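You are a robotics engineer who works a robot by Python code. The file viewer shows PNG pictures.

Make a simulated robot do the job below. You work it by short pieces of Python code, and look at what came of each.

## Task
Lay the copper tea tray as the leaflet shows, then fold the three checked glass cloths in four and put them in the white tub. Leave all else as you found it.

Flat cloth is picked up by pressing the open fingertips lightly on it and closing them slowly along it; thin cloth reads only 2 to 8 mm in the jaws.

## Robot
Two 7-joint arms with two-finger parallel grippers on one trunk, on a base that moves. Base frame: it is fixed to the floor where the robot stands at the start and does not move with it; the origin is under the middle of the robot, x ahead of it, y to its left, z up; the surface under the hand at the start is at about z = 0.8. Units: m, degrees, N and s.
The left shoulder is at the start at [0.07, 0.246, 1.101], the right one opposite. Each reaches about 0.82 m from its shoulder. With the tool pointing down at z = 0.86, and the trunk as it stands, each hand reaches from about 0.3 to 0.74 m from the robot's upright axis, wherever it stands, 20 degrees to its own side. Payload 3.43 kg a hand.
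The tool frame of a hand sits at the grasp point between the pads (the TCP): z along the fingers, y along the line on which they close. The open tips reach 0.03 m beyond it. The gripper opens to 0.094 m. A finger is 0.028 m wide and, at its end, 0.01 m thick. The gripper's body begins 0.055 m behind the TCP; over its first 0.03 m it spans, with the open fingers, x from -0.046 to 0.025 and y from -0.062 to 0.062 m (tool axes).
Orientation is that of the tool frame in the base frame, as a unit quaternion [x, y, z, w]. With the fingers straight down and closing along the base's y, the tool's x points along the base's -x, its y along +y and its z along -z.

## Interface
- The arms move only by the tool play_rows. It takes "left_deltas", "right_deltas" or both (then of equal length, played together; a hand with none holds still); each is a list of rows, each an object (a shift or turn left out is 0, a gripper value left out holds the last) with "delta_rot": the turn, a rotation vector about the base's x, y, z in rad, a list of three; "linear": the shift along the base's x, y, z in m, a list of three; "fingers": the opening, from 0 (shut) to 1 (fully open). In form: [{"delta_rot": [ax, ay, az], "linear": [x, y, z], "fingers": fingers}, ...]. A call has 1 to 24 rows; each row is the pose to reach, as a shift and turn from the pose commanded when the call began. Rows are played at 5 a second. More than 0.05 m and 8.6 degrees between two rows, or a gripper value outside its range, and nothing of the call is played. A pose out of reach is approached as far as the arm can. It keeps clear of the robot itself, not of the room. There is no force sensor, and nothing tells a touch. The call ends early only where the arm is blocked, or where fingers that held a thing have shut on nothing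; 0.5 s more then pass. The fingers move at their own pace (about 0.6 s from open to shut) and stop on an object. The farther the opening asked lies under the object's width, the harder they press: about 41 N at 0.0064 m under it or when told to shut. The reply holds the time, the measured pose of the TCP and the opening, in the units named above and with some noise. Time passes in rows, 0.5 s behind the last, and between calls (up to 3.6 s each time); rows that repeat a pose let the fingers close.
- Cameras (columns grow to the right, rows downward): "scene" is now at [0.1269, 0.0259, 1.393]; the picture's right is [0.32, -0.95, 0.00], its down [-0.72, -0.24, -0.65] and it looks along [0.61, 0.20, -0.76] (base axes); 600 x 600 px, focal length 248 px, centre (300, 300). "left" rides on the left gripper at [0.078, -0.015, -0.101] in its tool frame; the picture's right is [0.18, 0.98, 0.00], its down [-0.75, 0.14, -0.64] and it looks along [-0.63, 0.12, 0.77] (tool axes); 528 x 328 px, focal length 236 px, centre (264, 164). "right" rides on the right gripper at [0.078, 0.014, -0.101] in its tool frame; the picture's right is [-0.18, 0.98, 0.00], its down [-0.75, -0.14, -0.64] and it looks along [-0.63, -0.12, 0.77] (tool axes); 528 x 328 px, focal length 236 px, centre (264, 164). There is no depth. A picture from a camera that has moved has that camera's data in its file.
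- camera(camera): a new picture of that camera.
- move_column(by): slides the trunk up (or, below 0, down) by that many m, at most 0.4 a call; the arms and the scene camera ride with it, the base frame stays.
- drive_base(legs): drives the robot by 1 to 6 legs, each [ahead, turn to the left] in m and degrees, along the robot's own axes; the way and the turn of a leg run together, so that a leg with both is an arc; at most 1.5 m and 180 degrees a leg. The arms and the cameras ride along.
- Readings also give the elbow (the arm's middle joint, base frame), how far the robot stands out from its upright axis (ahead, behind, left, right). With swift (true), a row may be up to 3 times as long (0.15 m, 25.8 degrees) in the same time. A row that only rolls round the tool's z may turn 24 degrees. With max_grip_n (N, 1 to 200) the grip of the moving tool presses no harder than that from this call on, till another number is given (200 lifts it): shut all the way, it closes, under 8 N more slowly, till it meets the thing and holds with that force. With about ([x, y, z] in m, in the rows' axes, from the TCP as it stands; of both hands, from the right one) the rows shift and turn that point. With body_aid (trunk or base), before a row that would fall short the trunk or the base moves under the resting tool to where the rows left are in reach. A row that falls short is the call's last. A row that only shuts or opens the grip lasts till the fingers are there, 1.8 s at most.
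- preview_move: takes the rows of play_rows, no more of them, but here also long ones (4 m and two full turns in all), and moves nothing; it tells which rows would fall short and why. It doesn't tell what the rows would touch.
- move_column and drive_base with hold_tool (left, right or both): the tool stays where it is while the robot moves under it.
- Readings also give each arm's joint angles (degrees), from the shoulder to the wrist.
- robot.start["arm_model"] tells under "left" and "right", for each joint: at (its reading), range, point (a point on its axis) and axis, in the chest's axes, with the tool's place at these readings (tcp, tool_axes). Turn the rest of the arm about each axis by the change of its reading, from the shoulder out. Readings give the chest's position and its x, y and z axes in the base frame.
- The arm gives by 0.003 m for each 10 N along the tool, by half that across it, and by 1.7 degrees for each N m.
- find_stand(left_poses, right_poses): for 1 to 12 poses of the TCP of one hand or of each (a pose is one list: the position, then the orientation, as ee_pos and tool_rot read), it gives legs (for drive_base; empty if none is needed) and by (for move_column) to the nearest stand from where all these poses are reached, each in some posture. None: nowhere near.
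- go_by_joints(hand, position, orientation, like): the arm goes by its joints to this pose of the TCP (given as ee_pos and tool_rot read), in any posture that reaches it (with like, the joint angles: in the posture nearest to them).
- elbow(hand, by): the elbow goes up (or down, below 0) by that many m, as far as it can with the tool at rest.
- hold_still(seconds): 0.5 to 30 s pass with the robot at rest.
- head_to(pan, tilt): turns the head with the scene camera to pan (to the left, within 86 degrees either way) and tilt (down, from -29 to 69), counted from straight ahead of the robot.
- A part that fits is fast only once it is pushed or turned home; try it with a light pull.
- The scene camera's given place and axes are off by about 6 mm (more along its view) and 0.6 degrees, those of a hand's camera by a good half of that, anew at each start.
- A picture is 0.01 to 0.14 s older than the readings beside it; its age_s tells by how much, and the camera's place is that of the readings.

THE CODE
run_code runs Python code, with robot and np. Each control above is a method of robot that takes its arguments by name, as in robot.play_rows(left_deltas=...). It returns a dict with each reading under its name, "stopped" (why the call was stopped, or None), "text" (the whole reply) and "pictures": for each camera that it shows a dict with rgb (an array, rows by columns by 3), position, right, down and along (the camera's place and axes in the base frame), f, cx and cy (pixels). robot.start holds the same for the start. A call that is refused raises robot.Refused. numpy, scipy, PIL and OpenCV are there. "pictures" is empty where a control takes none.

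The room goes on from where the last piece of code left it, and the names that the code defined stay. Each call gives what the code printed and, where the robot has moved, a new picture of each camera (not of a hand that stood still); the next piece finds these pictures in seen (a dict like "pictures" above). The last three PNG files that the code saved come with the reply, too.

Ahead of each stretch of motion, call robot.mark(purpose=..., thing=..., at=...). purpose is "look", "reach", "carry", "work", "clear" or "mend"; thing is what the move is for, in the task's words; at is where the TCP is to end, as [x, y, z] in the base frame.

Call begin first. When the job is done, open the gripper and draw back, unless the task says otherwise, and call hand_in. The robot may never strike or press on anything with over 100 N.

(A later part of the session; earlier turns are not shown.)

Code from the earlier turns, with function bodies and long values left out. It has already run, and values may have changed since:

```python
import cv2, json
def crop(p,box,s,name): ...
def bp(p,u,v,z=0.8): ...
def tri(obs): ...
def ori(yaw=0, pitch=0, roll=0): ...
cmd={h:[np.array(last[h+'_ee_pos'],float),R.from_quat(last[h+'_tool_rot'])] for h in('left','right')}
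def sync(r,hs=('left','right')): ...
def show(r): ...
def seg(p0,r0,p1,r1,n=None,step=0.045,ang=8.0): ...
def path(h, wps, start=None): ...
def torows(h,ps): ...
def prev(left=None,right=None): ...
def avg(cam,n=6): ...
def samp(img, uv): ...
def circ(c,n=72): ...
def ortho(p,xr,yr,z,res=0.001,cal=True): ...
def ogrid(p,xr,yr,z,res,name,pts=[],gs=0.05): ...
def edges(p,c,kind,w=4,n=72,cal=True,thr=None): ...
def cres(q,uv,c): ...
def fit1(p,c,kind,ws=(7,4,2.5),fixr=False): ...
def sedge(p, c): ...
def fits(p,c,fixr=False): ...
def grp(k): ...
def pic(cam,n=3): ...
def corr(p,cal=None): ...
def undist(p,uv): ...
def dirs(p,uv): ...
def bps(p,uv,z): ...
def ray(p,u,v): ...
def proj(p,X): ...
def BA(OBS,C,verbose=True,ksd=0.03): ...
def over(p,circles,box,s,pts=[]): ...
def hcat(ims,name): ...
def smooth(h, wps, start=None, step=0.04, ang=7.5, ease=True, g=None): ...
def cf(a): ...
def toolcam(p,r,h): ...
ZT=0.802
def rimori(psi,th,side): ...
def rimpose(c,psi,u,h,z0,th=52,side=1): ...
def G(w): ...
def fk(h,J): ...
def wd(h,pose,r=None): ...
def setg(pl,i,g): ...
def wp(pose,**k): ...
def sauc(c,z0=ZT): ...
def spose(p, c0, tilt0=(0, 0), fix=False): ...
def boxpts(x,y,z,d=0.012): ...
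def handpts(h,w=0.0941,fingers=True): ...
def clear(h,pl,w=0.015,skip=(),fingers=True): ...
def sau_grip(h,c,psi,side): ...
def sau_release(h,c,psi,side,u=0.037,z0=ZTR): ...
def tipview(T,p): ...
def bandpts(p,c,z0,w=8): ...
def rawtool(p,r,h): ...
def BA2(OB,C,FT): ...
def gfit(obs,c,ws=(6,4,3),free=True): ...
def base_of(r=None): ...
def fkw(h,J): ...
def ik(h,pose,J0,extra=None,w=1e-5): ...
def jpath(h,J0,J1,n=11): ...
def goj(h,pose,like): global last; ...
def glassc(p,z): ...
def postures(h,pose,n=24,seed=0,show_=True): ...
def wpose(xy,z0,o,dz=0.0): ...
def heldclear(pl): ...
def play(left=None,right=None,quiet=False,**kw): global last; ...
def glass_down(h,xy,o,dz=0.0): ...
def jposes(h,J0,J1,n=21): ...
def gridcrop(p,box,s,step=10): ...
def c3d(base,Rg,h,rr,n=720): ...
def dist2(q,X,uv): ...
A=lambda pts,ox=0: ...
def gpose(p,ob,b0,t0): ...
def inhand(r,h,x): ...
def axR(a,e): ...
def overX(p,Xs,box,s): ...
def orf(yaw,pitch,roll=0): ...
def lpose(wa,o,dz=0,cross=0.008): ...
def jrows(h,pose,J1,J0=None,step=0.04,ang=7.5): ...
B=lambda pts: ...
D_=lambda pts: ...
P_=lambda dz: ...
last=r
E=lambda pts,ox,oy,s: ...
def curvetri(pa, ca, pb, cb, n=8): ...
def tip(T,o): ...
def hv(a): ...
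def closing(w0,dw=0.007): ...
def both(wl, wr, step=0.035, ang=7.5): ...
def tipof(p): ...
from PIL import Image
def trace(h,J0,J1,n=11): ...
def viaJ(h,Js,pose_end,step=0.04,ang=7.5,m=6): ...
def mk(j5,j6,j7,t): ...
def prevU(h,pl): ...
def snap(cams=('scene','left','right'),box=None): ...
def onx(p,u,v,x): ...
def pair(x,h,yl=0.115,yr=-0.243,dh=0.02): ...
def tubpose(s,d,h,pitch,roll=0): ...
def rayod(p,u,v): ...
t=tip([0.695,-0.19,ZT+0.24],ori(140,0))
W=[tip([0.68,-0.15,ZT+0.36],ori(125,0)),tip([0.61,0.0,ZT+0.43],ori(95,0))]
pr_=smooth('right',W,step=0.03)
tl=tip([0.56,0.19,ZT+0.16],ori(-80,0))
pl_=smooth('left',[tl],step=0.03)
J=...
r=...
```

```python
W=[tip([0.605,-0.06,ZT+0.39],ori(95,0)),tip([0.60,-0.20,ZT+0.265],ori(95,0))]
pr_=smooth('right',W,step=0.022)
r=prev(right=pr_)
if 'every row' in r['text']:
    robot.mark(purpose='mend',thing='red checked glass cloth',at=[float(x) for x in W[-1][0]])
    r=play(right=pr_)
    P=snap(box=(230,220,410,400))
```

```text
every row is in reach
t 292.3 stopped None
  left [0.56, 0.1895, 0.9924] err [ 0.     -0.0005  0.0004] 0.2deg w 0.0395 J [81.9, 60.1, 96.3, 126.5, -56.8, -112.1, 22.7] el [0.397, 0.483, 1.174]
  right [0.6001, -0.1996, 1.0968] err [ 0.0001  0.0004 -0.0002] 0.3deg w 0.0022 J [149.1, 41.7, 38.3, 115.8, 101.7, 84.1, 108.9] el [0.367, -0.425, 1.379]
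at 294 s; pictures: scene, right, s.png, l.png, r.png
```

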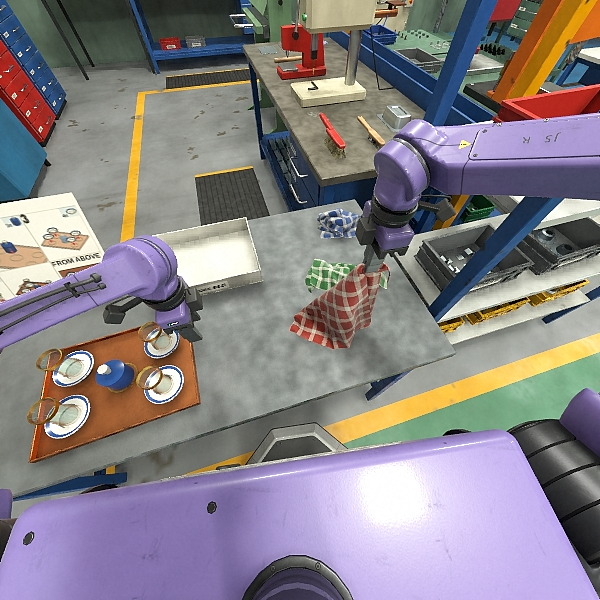

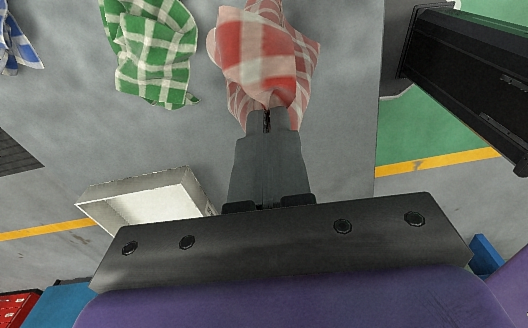

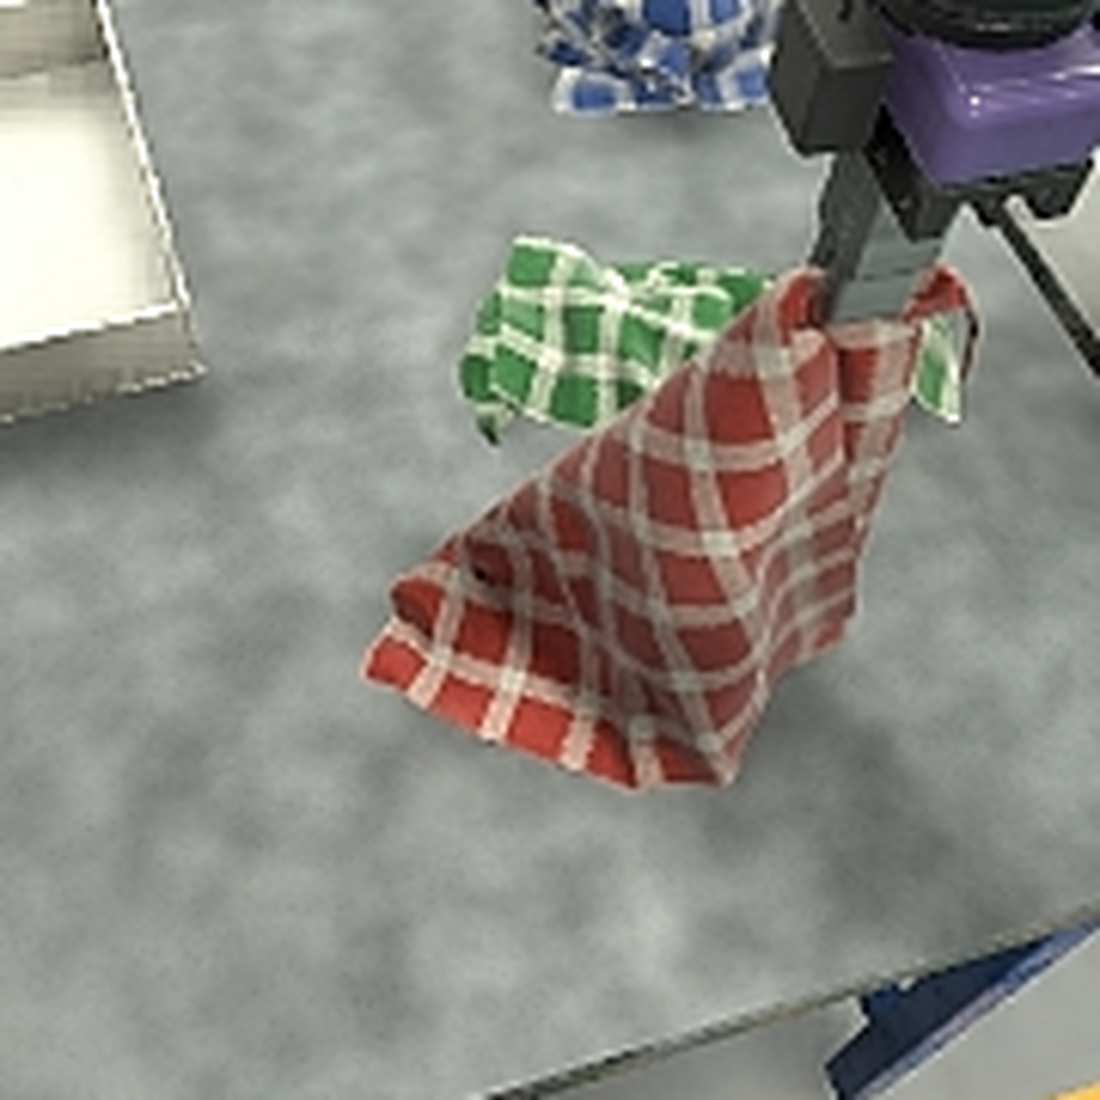

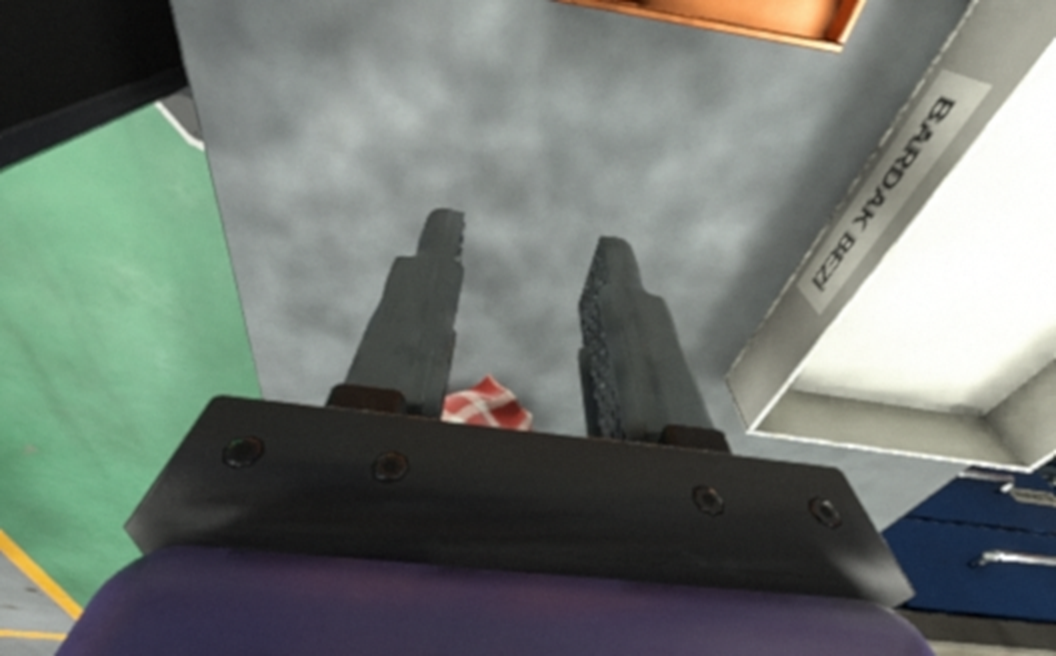

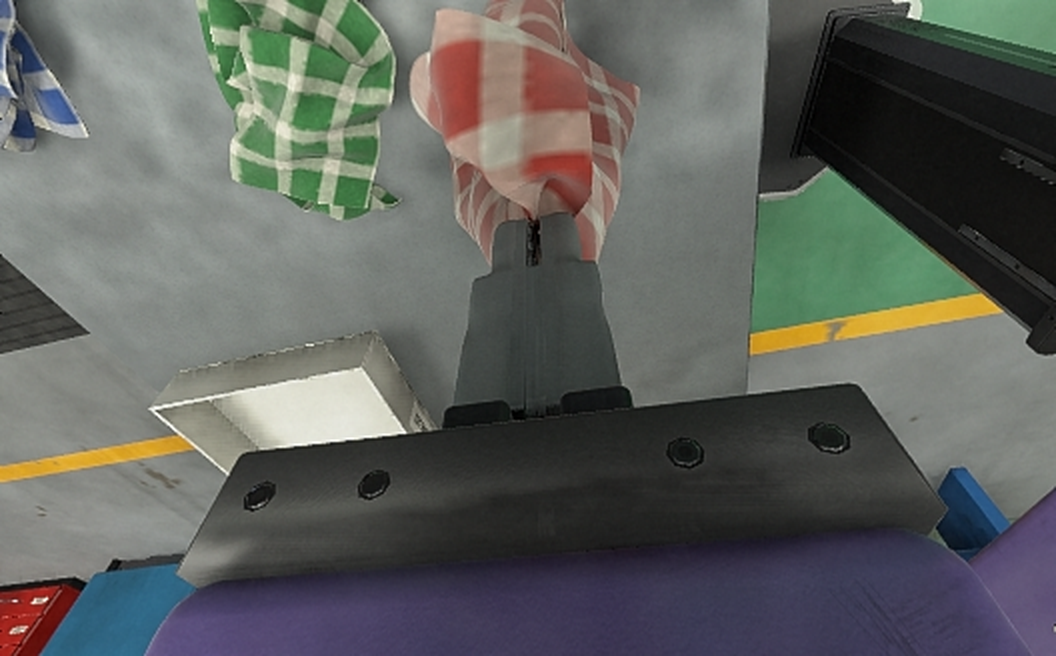

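```python
S30=P['scene']; s_=corr(S30)
sc=lambda u,v,z=0.803: bp(s_,u/6.111+230,v/6.111+220,z)
A_=sc(362,675); E=sc(635,790); print(A_.round(3),sc(490,740).round(3),E.round(3),sc(392,618).round(3))
az=np.degrees(np.arctan2(*(E-A_)[1::-1])); print(az)
e1=hv(az); n1=hv(az+90)
oA=ori(az,0)
cA=A_+0.016*e1+(0.019-0.004)*n1
tl=tip([cA[0],cA[1],ZT+0.075],oA)
pl_=smooth('left',[tl],step=0.035,g=G(0.038))
r=prev(left=pl_)
if 'every row' in r['text']:
    robot.mark(purpose='reach',thing='red checked glass cloth',at=[float(x) for x in tl[0]])
    r=play(left=pl_)
    L47=pic('left',6); crop(L47,(0,0,528,328),2,'l.png')
    ogrid(L47,(0.52,0.68),(-0.15,0.03),0.803,0.0002,'b.png',gs=0.02)
```

```text
[ 0.604 -0.021  0.803] [ 0.562 -0.077  0.803] [ 0.529 -0.139  0.803] [ 0.632 -0.039  0.803]
-122.14056361328099
every row is in reach
t 297.7 stopped None
  left [0.6072, -0.0427, 0.9068] err [-0.0006 -0.0004 -0.0002] 0.2deg w 0.0395 J [71.3, 11.7, 94.4, 89.5, -72.9, -110.2, -9.5] el [0.504, 0.276, 1.105]
  right [0.6001, -0.1996, 1.0968] err [ 0.0001  0.0004 -0.0002] 0.2deg w 0.0022 J [149.0, 41.6, 38.3, 115.8, 101.6, 84.0, 109.0] el [0.368, -0.425, 1.379]
at 298 s; pictures: scene, left, l.png, b.png
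```

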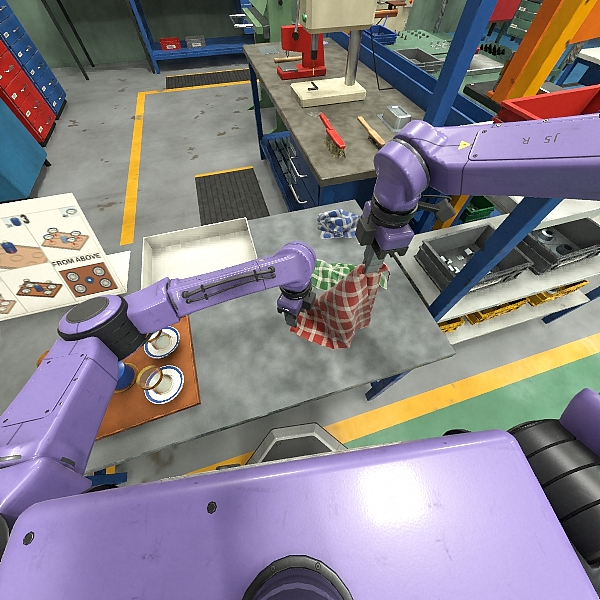

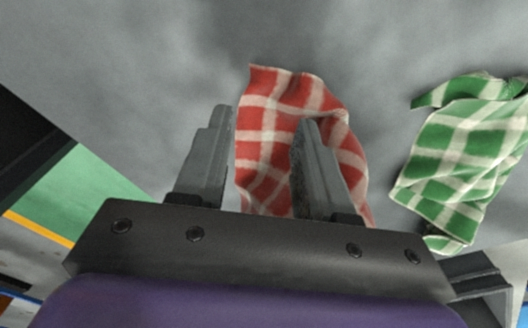

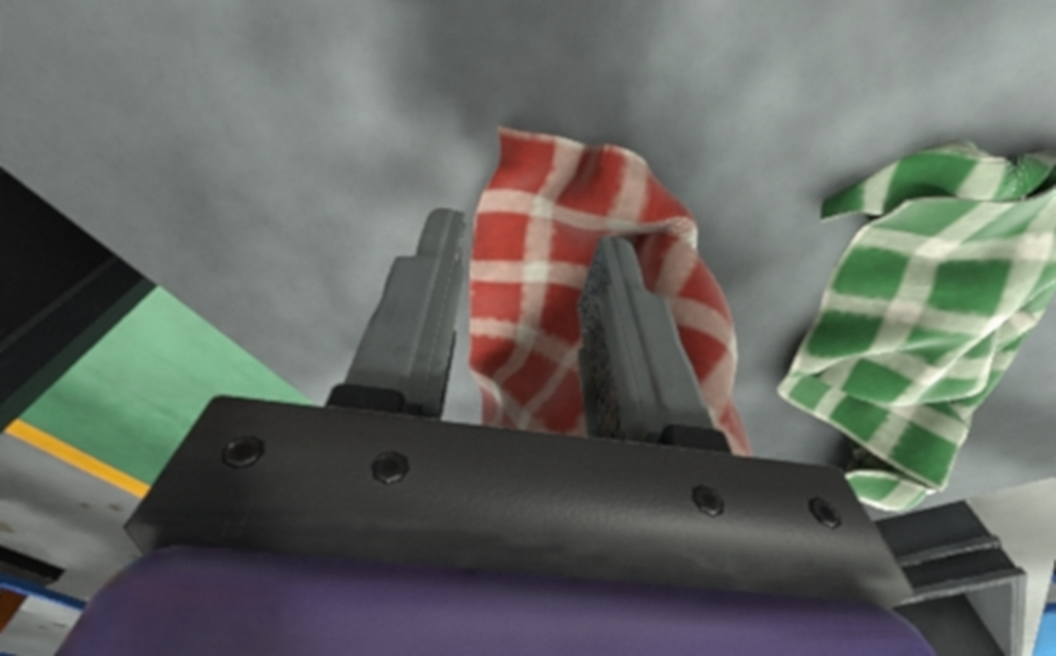

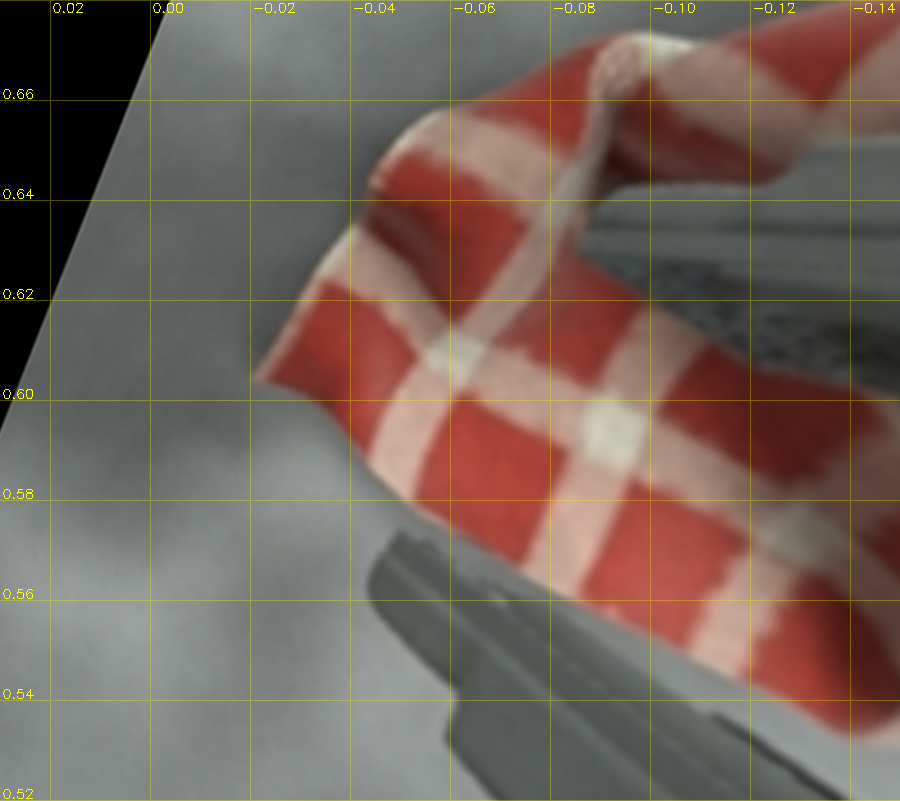

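```python
oA=ori(-123,0)
g=tip([0.6034,-0.044,ZT-0.001],oA)
pl_=smooth('left',[g],step=0.028)+path('left',closing(0.0395),start=g)
robot.mark(purpose='reach',thing='red checked glass cloth',at=[float(x) for x in g[0]])
r=play(left=pl_)
for az_,pt in((40,-65),(25,-65),(10,-65)):
    t=tip([0.66,0.06,ZT+0.50],ori(az_-180,pt)); J,e=ik('left',t,[110,10,100,90,-40,-120,-20]); print(az_,J.round(0),round(e,4),fkw('left',J)[2][3].round(3),round(wd('left',t),3))
    for nm,o in(('camdown',ori(az_,75)),('camup',ori(az_+180,-75))):
        t=tip([0.64,0.04,ZT+0.23],o); print(nm,round(wd('right',t),3)); postures('right',t,n=10)
```

```text
t 305.4 stopped None
  left [0.6033, -0.0452, 0.8317] err [-0.0001 -0.0012  0.0007] 0.4deg w 0.0028 J [63.0, 9.7, 92.4, 83.4, -84.0, -102.9, -16.6] el [0.489, 0.266, 1.065]
  right [0.6, -0.1997, 1.0969] err [ 0.      0.0003 -0.0001] 0.3deg w 0.0022 J [149.0, 41.7, 38.2, 115.8, 101.6, 83.9, 109.1] el [0.368, -0.425, 1.38]
40 [ 141.    7.   75.   96.  -42. -144.  -13.] 0.0 [0.417 0.254 1.418] 0.465
camdown 0.309
    [117.  27.  45. 132. -28.  64. -70.] el [ 0.477 -0.357  1.301]
camup 0.309
    [117.  27.  45. 132. -28.  64. 110.] el [ 0.477 -0.357  1.301]
25 [ 130.   18.   89.  107.  -56. -144.  -22.] 0.0 [0.447 0.31  1.378] 0.419
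camdown 0.312
    [123.   9.  46. 132. -16.  87. -69.] el [ 0.483 -0.273  1.337]
    [ 145.  -16.   37.  132. -141.  -78. -170.] el [ 0.404 -0.148  1.407]
camup 0.312
    [124.   9.  45. 132. -16.  87. 112.] el [ 0.481 -0.269  1.341]
    [ 124.    9.   45.  132. -145.  -87.  -17.] el [ 0.482 -0.271  1.339]
10 [ 117.   27.  102.  117.  -72. -137.  -41.] 0.0 [0.467 0.354 1.324] 0.379
camdown 0.338
    [145. -21.  45. 126.  17.  84. -43.] el [ 0.399 -0.123  1.398]
camup 0.338
    [138. -14.  46. 126.  11.  91. 128.] el [ 0.43  -0.154  1.386]
    [ 140.  -16.   45.  126. -115.  -88.    2.] el [ 0.42  -0.144  1.39 ]
at 305 s; pictures: scene, left
```

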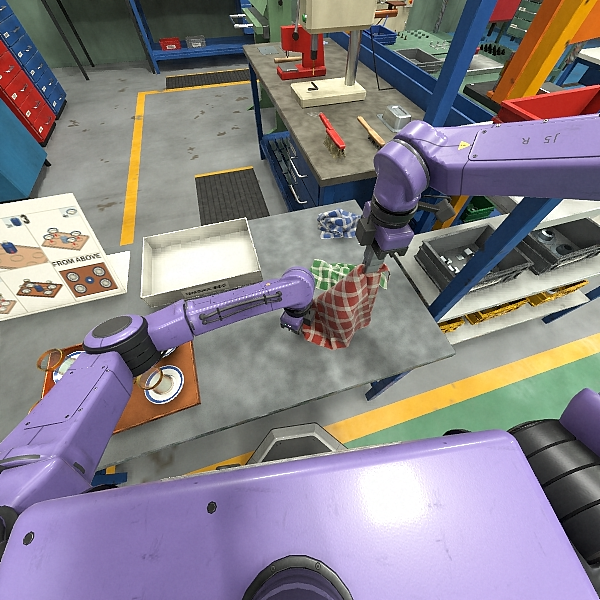

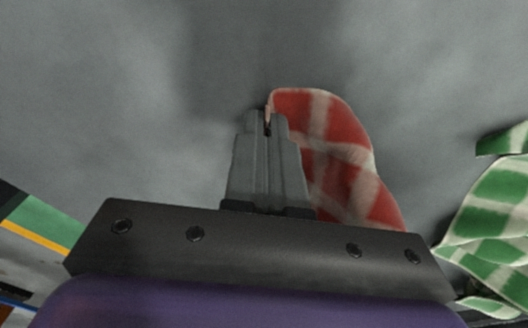

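```python
WL=[tip([0.605,-0.03,ZT+0.15],ori(-125,-8)),tip([0.63,0.0,ZT+0.36],ori(-140,-35)),tip([0.68,0.02,ZT+0.52],ori(-152,-55)),tip([0.74,0.03,ZT+0.56],ori(-155,-62))]
pl_=smooth('left',WL,step=0.033)
pR,oR_=cmd['right']
tr=tip([0.60,-0.29,ZT+0.27],ori(75,25))
pr_=[(pR,oR_,G(0.02)),(pR,oR_,G(0.04))]+smooth('right',[tip([0.60,-0.25,ZT+0.29],ori(88,8)),tr],step=0.03,g=G(0.04))
r=prev(left=pl_,right=pr_); print(len(pl_),len(pr_))
J=last['left_joint angles']
for w in WL:
    J,e=ik('left',w,J); print(J.round(0),round(e,4),fkw('left',J)[2][3].round(3),fkw('left',J)[2][5].round(3))
J,e=ik('right',tr,last['right_joint angles']); print(J.round(0),round(e,4),fkw('right',J)[2][3].round(3),wd('right',tr))
```

```text
every row is in reach
19 8
[  85.   11.   91.   94.  -60. -119.   -2.] 0.0 [0.518 0.273 1.17 ] [ 0.587 -0.055  1.17 ]
[ 119.    7.   87.   94.  -37. -139.   -5.] 0.0 [0.484 0.251 1.336] [ 0.533 -0.081  1.342]
[ 125.    8.   96.   87.  -47. -153.  -22.] 0.0 [0.465 0.256 1.366] [ 0.521 -0.065  1.448]
[ 119.    6.  103.   78.  -73. -145.  -43.] 0.0 [0.481 0.249 1.341] [ 0.564 -0.052  1.465]
[157.  81.  32. 117.  92.  90. 108.] 0.0 [ 0.277 -0.53   1.243] 0.3787991855051407
at 305 s; pictures: scene
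```

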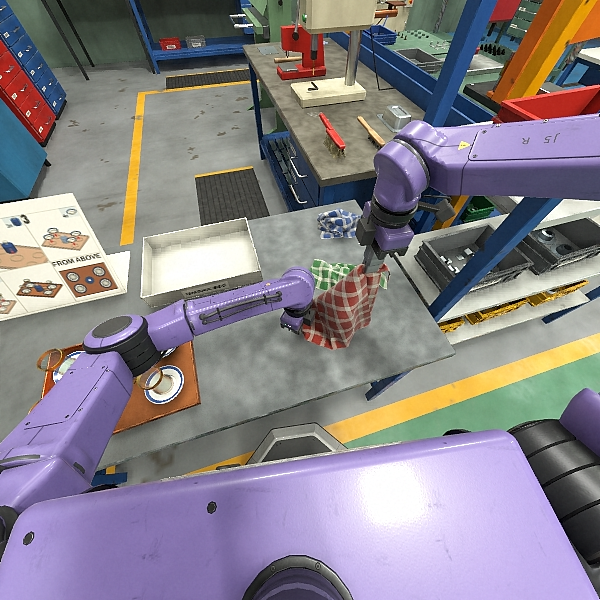

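```python
robot.mark(purpose='mend',thing='red checked glass cloth',at=[float(x) for x in WL[-1][0]])
r=play(left=pl_,right=pr_)
```

```text
t 309.8 stopped None
  left [0.7157, 0.0174, 1.3762] err [-0.0003 -0.0014  0.0001] 0.4deg w 0.0028 J [126.0, 6.7, 93.7, 77.3, -69.4, -135.6, -47.0] el [0.464, 0.251, 1.368]
  right [0.5966, -0.3022, 1.0988] err [-0.0001  0.     -0.0004] 0.2deg w 0.0403 J [154.5, 81.6, 35.1, 117.1, 91.0, 91.4, 108.4] el [0.278, -0.53, 1.238]
at 310 s; pictures: scene, right, left
```

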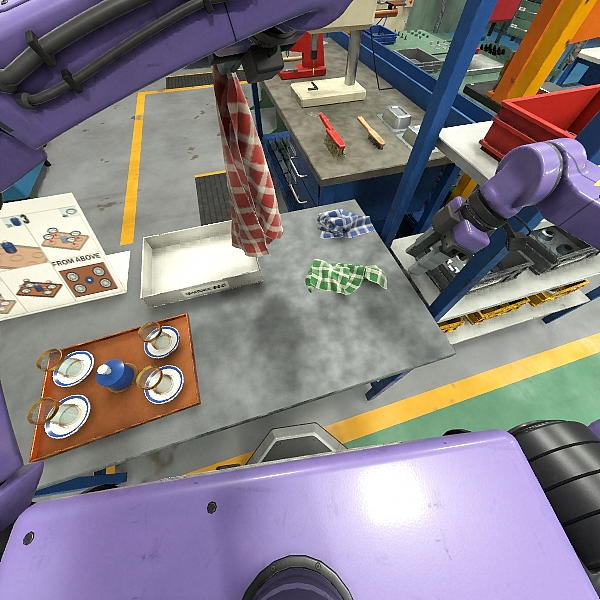

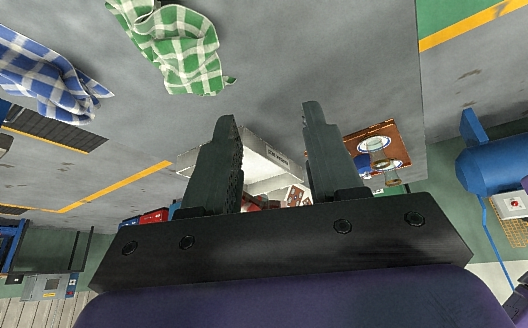

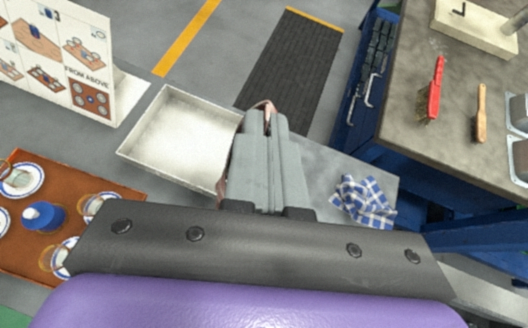

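```python
P=snap(box=(170,80,400,340))
```

```text
at 313 s; pictures: s.png, l.png, r.png
```

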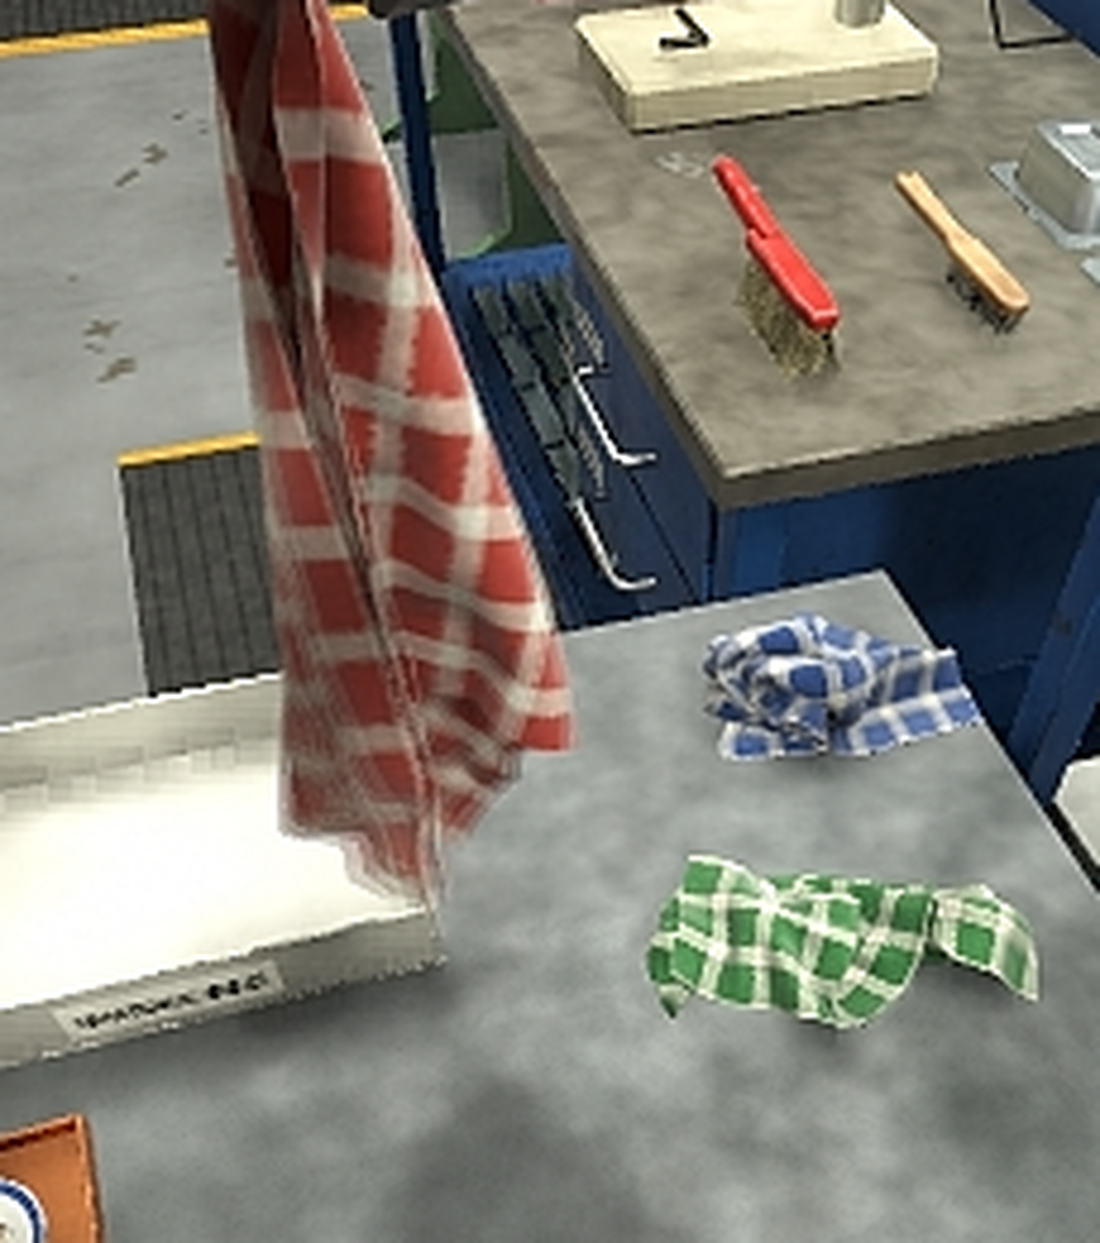

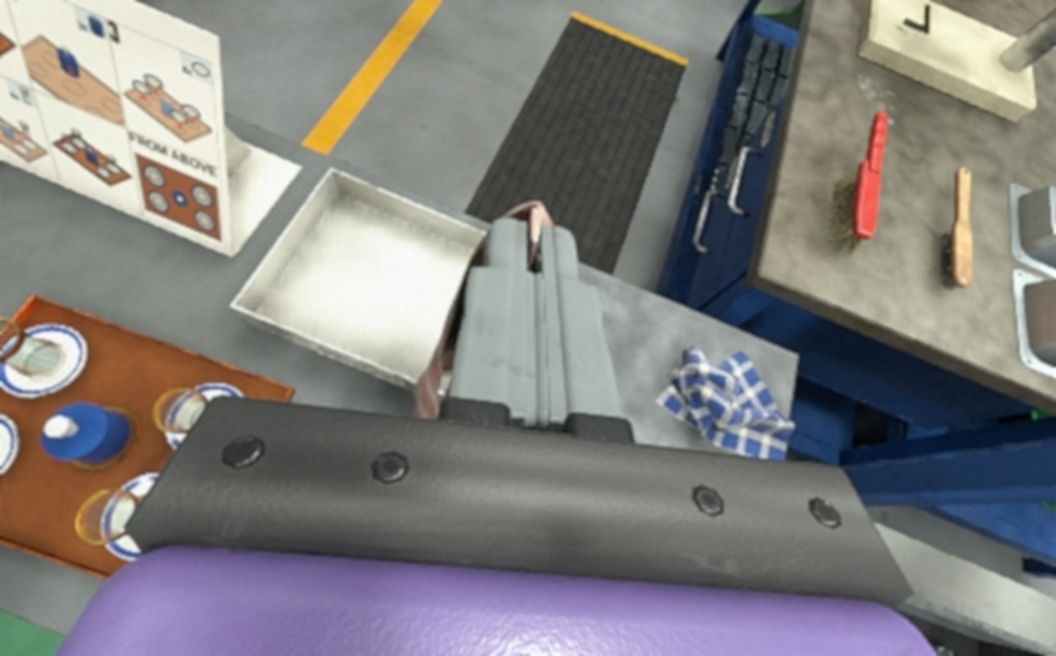

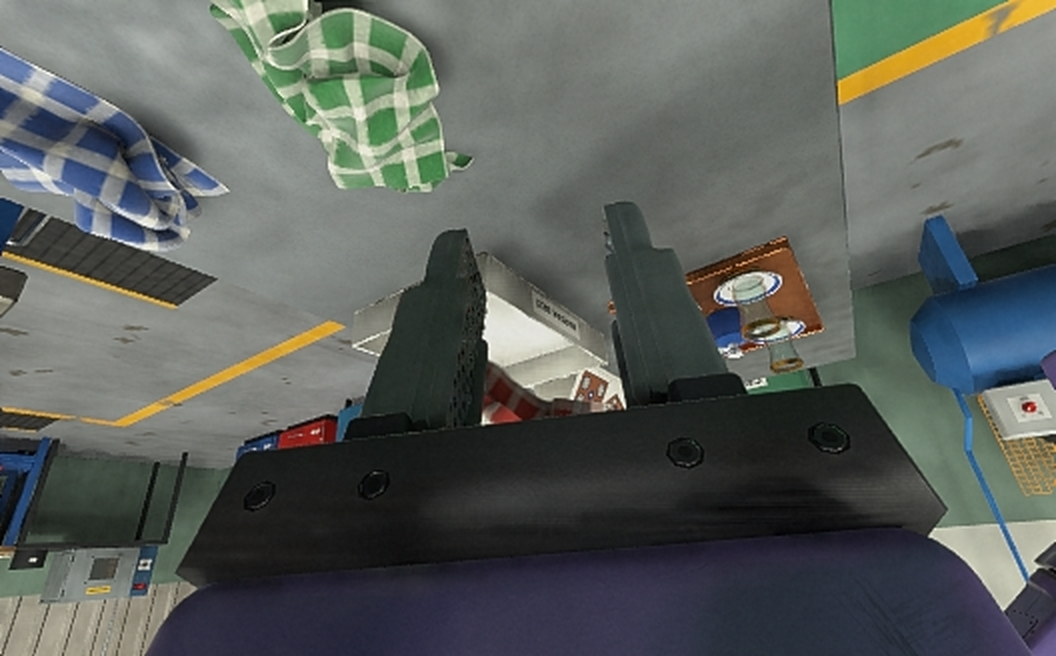

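```python
S31=pic('scene',2); s_=corr(S31); LB6=P['left']; RB6=P['right']
hcat([gridcrop(S31,(205,60,310,280),5,step=10),gridcrop(S31,(245,195,305,260),14,step=5)],'a.png')
Tl=cmd['left'][0]+0.02*cmd['left'][1].apply([0,0,1]); print(Tl)
o,d=rayod(s_,283.5,236.8); d=d/np.linalg.norm(d)
for t in np.arange(0.46,0.66,0.02):
    X=o+d*t; print(round(t,2),X.round(3),np.linalg.norm(X-Tl).round(3))
```

```text
[0.732  0.0263 1.3667]
0.46 [ 0.624 -0.026  1.153] 0.245
0.48 [ 0.639 -0.027  1.139] 0.252
0.5 [ 0.653 -0.027  1.125] 0.26
0.52 [ 0.668 -0.028  1.111] 0.269
0.54 [ 0.682 -0.029  1.098] 0.279
0.56 [ 0.697 -0.029  1.084] 0.29
0.58 [ 0.711 -0.03   1.07 ] 0.303
0.6 [ 0.726 -0.031  1.056] 0.316
0.62 [ 0.74  -0.031  1.043] 0.329
0.64 [ 0.755 -0.032  1.029] 0.344
at 316 s; pictures: a.png
```

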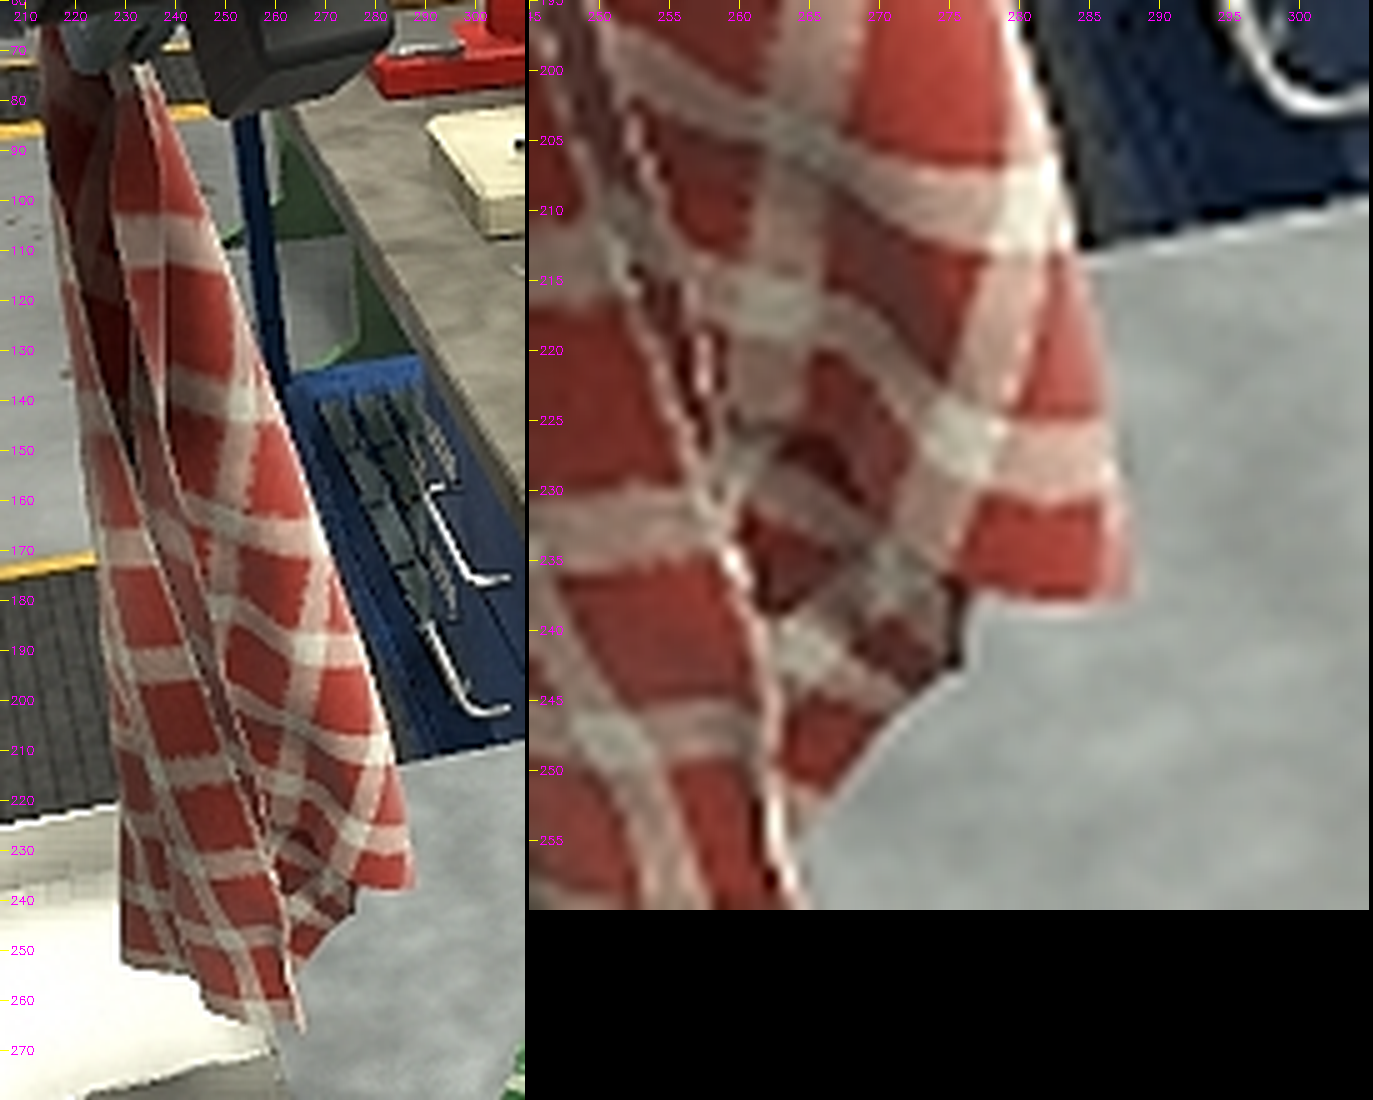

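```python
tr=tip([0.635,-0.10,1.09],ori(52,65)); print(wd('right',tr))
pr_=smooth('right',[tip([0.635,-0.18,1.085],ori(62,45)),tr],step=0.03,ang=6)
r=prev(right=pr_)
J=last['right_joint angles']
for q,o,g in pr_[::2]+[pr_[-1]]:
    J,e=ik('right',(q,o),J); print(J.round(0),round(e,4),fkw('right',J)[2][3].round(3),round(wd('right',(q,o)),3))
```

```text
0.283025146614269
every row is in reach
[153.  81.  36. 118.  95.  85. 113.] 0.0 [ 0.28  -0.53   1.239] 0.373
[148.  79.  39. 122. 102.  67. 128.] 0.0 [ 0.288 -0.528  1.245] 0.356
[144.  77.  40. 127. 105.  48. 143.] 0.0 [ 0.297 -0.525  1.248] 0.334
[141.  77.  39. 134.  97.  29. 164.] 0.0 [ 0.301 -0.524  1.246] 0.302
[159.  53.  13. 138. 125.  -8. 167.] 0.0 [ 0.32  -0.474  1.352] 0.283
[159.  53.  13. 138. 125.  -8. 167.] 0.0 [ 0.32  -0.474  1.352] 0.283
at 316 s; pictures: scene
```

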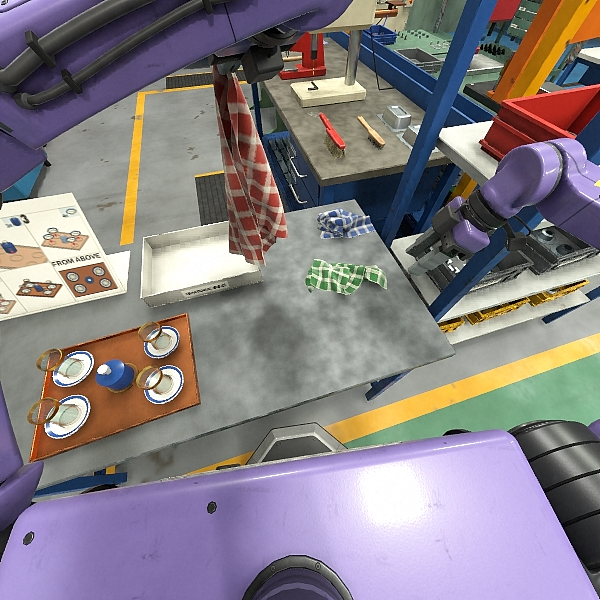

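```python
robot.mark(purpose='reach',thing='red checked glass cloth',at=[float(x) for x in tr[0]])
r=play(right=pr_)
P=snap(cams=('scene','right'),box=(170,80,400,340))
```

```text
t 318.4 stopped None
  left [0.716, 0.0178, 1.376] err [ 0.     -0.001  -0.0001] 0.3deg w 0.0028 J [125.9, 6.8, 93.7, 77.5, -69.6, -135.5, -46.8] el [0.464, 0.251, 1.368]
  right [0.6184, -0.1211, 1.1024] err [ 0.0001  0.0003 -0.0003] 0.2deg w 0.0403 J [159.7, 51.7, 12.5, 137.8, 120.3, -10.0, 173.5] el [0.321, -0.469, 1.3591]
at 319 s; pictures: scene, right, s.png, r.png
```

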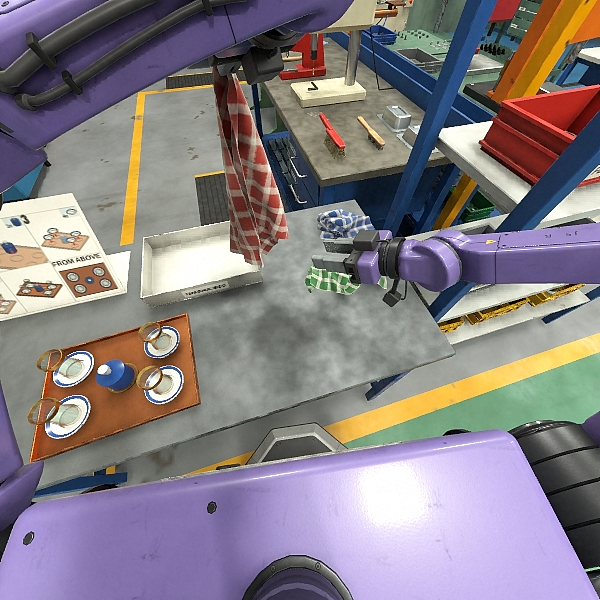

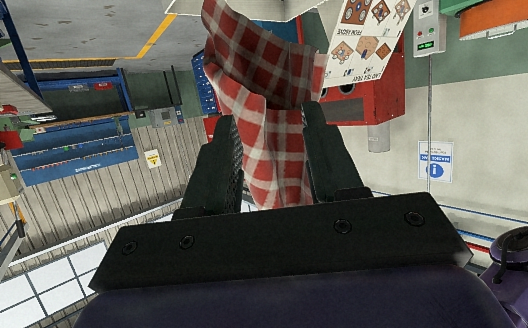

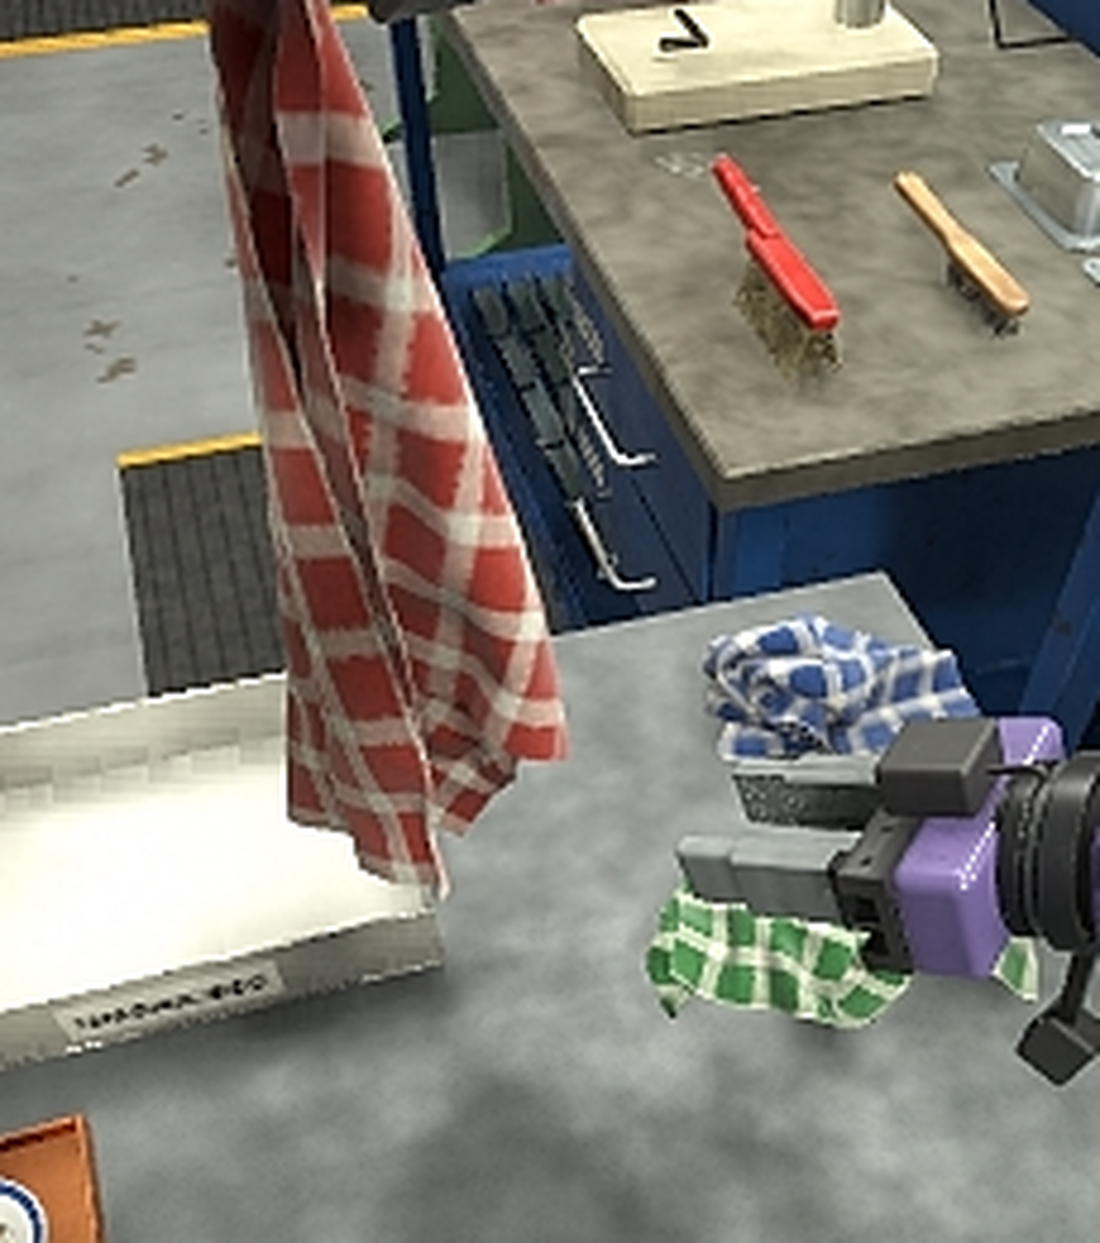

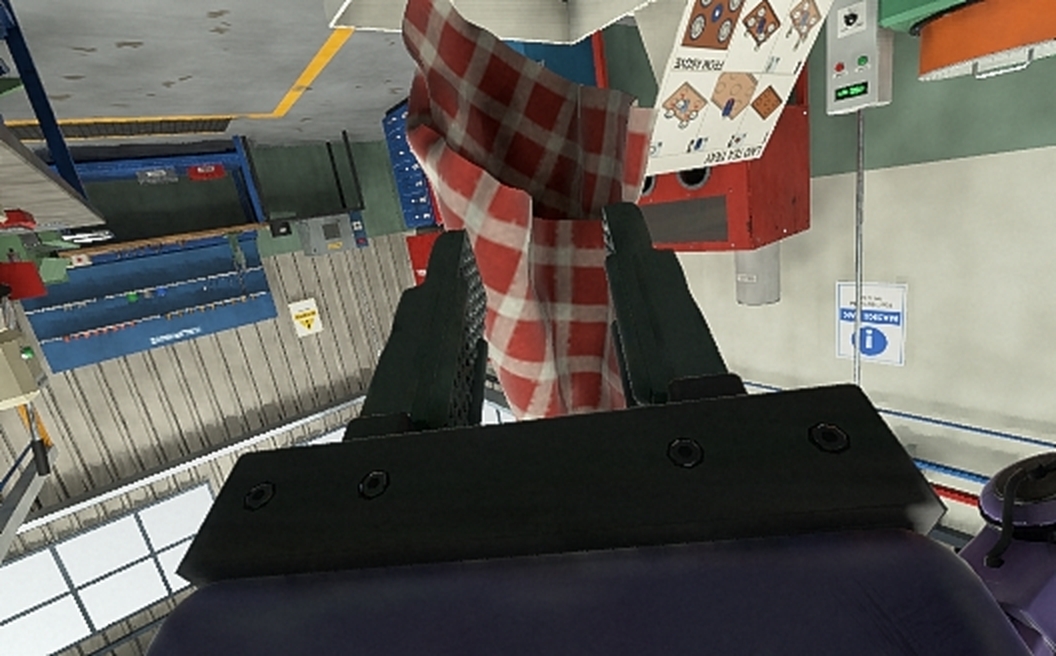

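```python
ims=[]
for k in range(1):
    S32=pic('scene',1); R36=pic('right',1)
a=np.array(Image.fromarray(R36['rgb']).crop((190,0,340,215)).resize((750,1075),Image.LANCZOS)).astype(float)
a=(255*(a/255)**0.7).astype(np.uint8)[::-1,::-1]
hcat([np.ascontiguousarray(a),gridcrop(S32,(215,150,300,275),8.6,step=10)],'a.png')
```

```text
at 319 s; pictures: a.png
```

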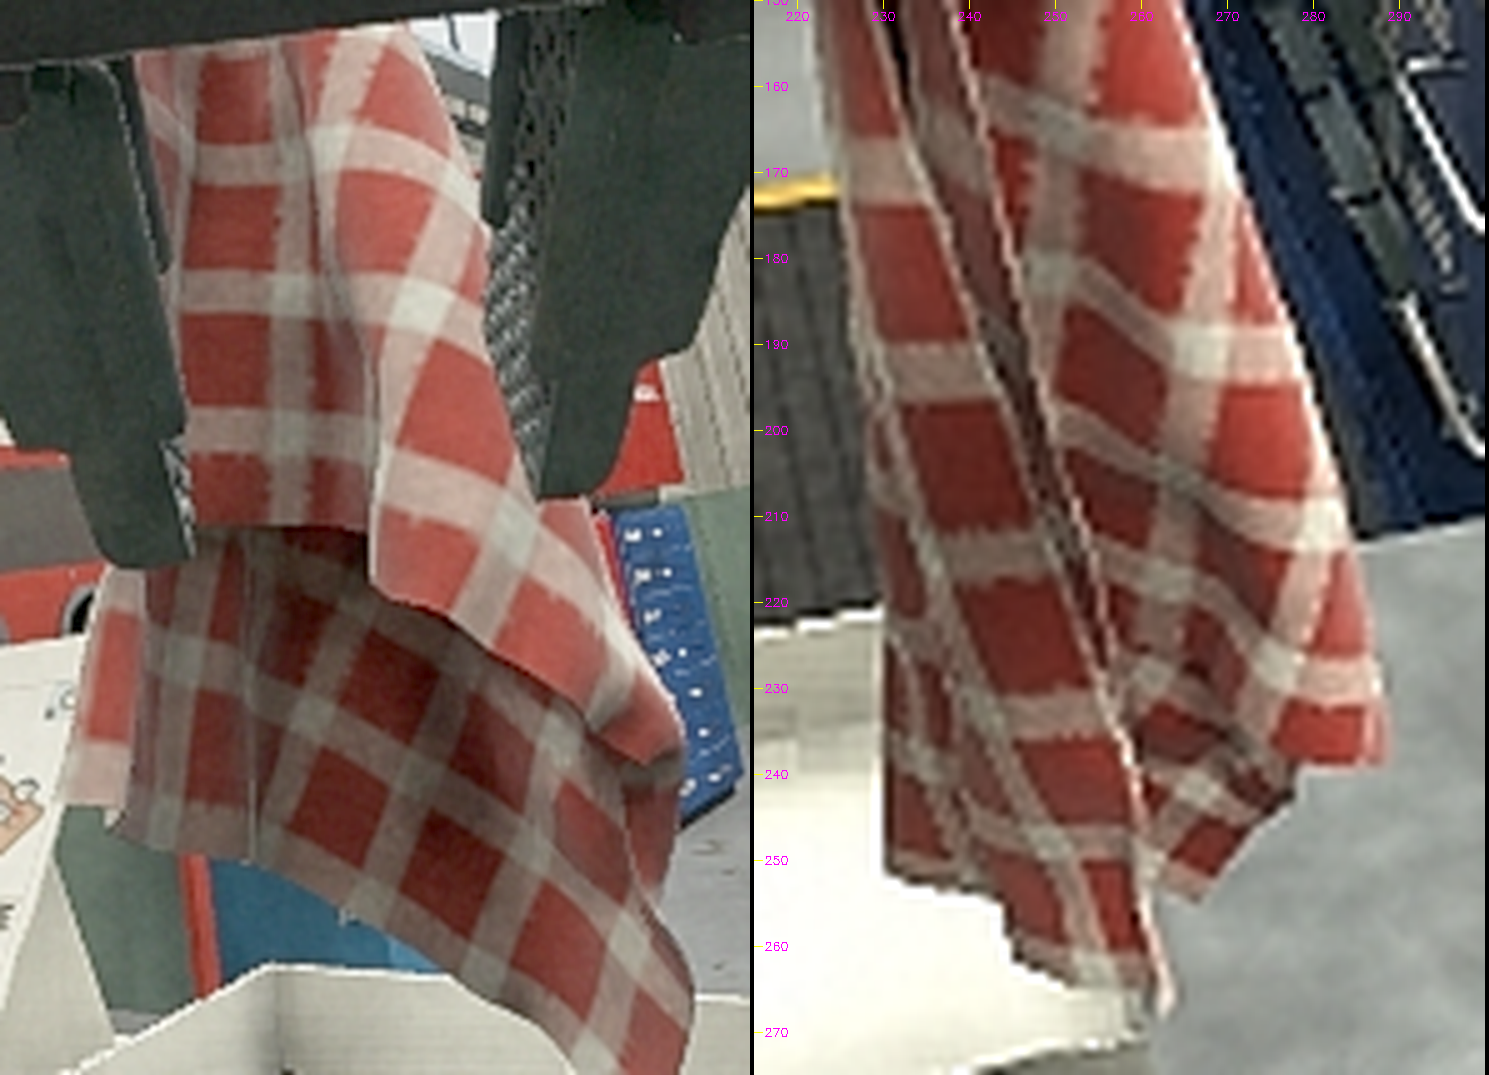

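```python
s_,r_=corr(S32),corr(R36)
U=lambda x,y:(340-x/5,215-y/5)
pts={'B':((263,268),U(68,805)),'B2':((258.5,233.5),U(100,590)),'cone':((277.5,238.5),U(375,590)),'x3':((276.5,228),U(395,480)),'x2':((266,191),U(420,310)),'cone2':((288.5,238.5),U(430,605))}
for k,(a,b) in pts.items():
    X,e=tri([(s_,*a),(r_,*b)]); print(k,X.round(3),np.round(e,4))
im=gridcrop(S32,(225,150,300,275),9,step=10)
for nm,b,col in (('C',U(190,525),(0,255,255)),('s1',U(292,525),(0,255,0)),('s1b',U(295,428),(0,0,255)),('s1c',U(298,292),(255,0,255)),('e',U(182,292),(255,255,0))):
    o,d=rayod(r_,*b); d=d/np.linalg.norm(d)
    for t in np.arange(0.24,0.36,0.01):
        X=o+d*t; uv=proj(s_,X); cv2.circle(im,(int((uv[0]-225)*9),int((uv[1]-150)*9)),3,col,-1)
        if nm=='C': print(round(t,2),X.round(3),np.round(uv,1),np.linalg.norm(X-Tl).round(3))
hcat([im],'a.png')
```

```text
B [0.655 0.024 1.036] [0. 0.]
B2 [0.686 0.029 1.089] [0.0174 0.0174]
cone [ 0.711 -0.016  1.068] [0. 0.]
x3 [ 0.721 -0.017  1.09 ] [0.0007 0.0007]
x2 [0.768 0.002 1.143] [0.0075 0.0075]
cone2 [ 0.707 -0.04   1.065] [0.0028 0.0028]
0.24 [ 0.665 -0.017  1.086] [278.9 247.4] 0.292
0.25 [ 0.671 -0.008  1.087] [274.7 245.7] 0.289
0.26 [ 0.676 -0.     1.087] [270.6 244. ] 0.286
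0.27 [0.682 0.008 1.088] [266.5 242.2] 0.284
0.28 [0.688 0.016 1.088] [262.5 240.6] 0.282
0.29 [0.693 0.025 1.089] [258.5 238.9] 0.28
0.3 [0.699 0.033 1.09 ] [254.5 237.2] 0.279
0.31 [0.704 0.041 1.09 ] [250.5 235.5] 0.278
0.32 [0.71  0.049 1.091] [246.6 233.9] 0.278
0.33 [0.716 0.058 1.091] [242.7 232.2] 0.278
0.34 [0.721 0.066 1.092] [238.8 230.6] 0.278
0.35 [0.727 0.074 1.092] [234.9 229. ] 0.278
at 319 s; pictures: a.png
```

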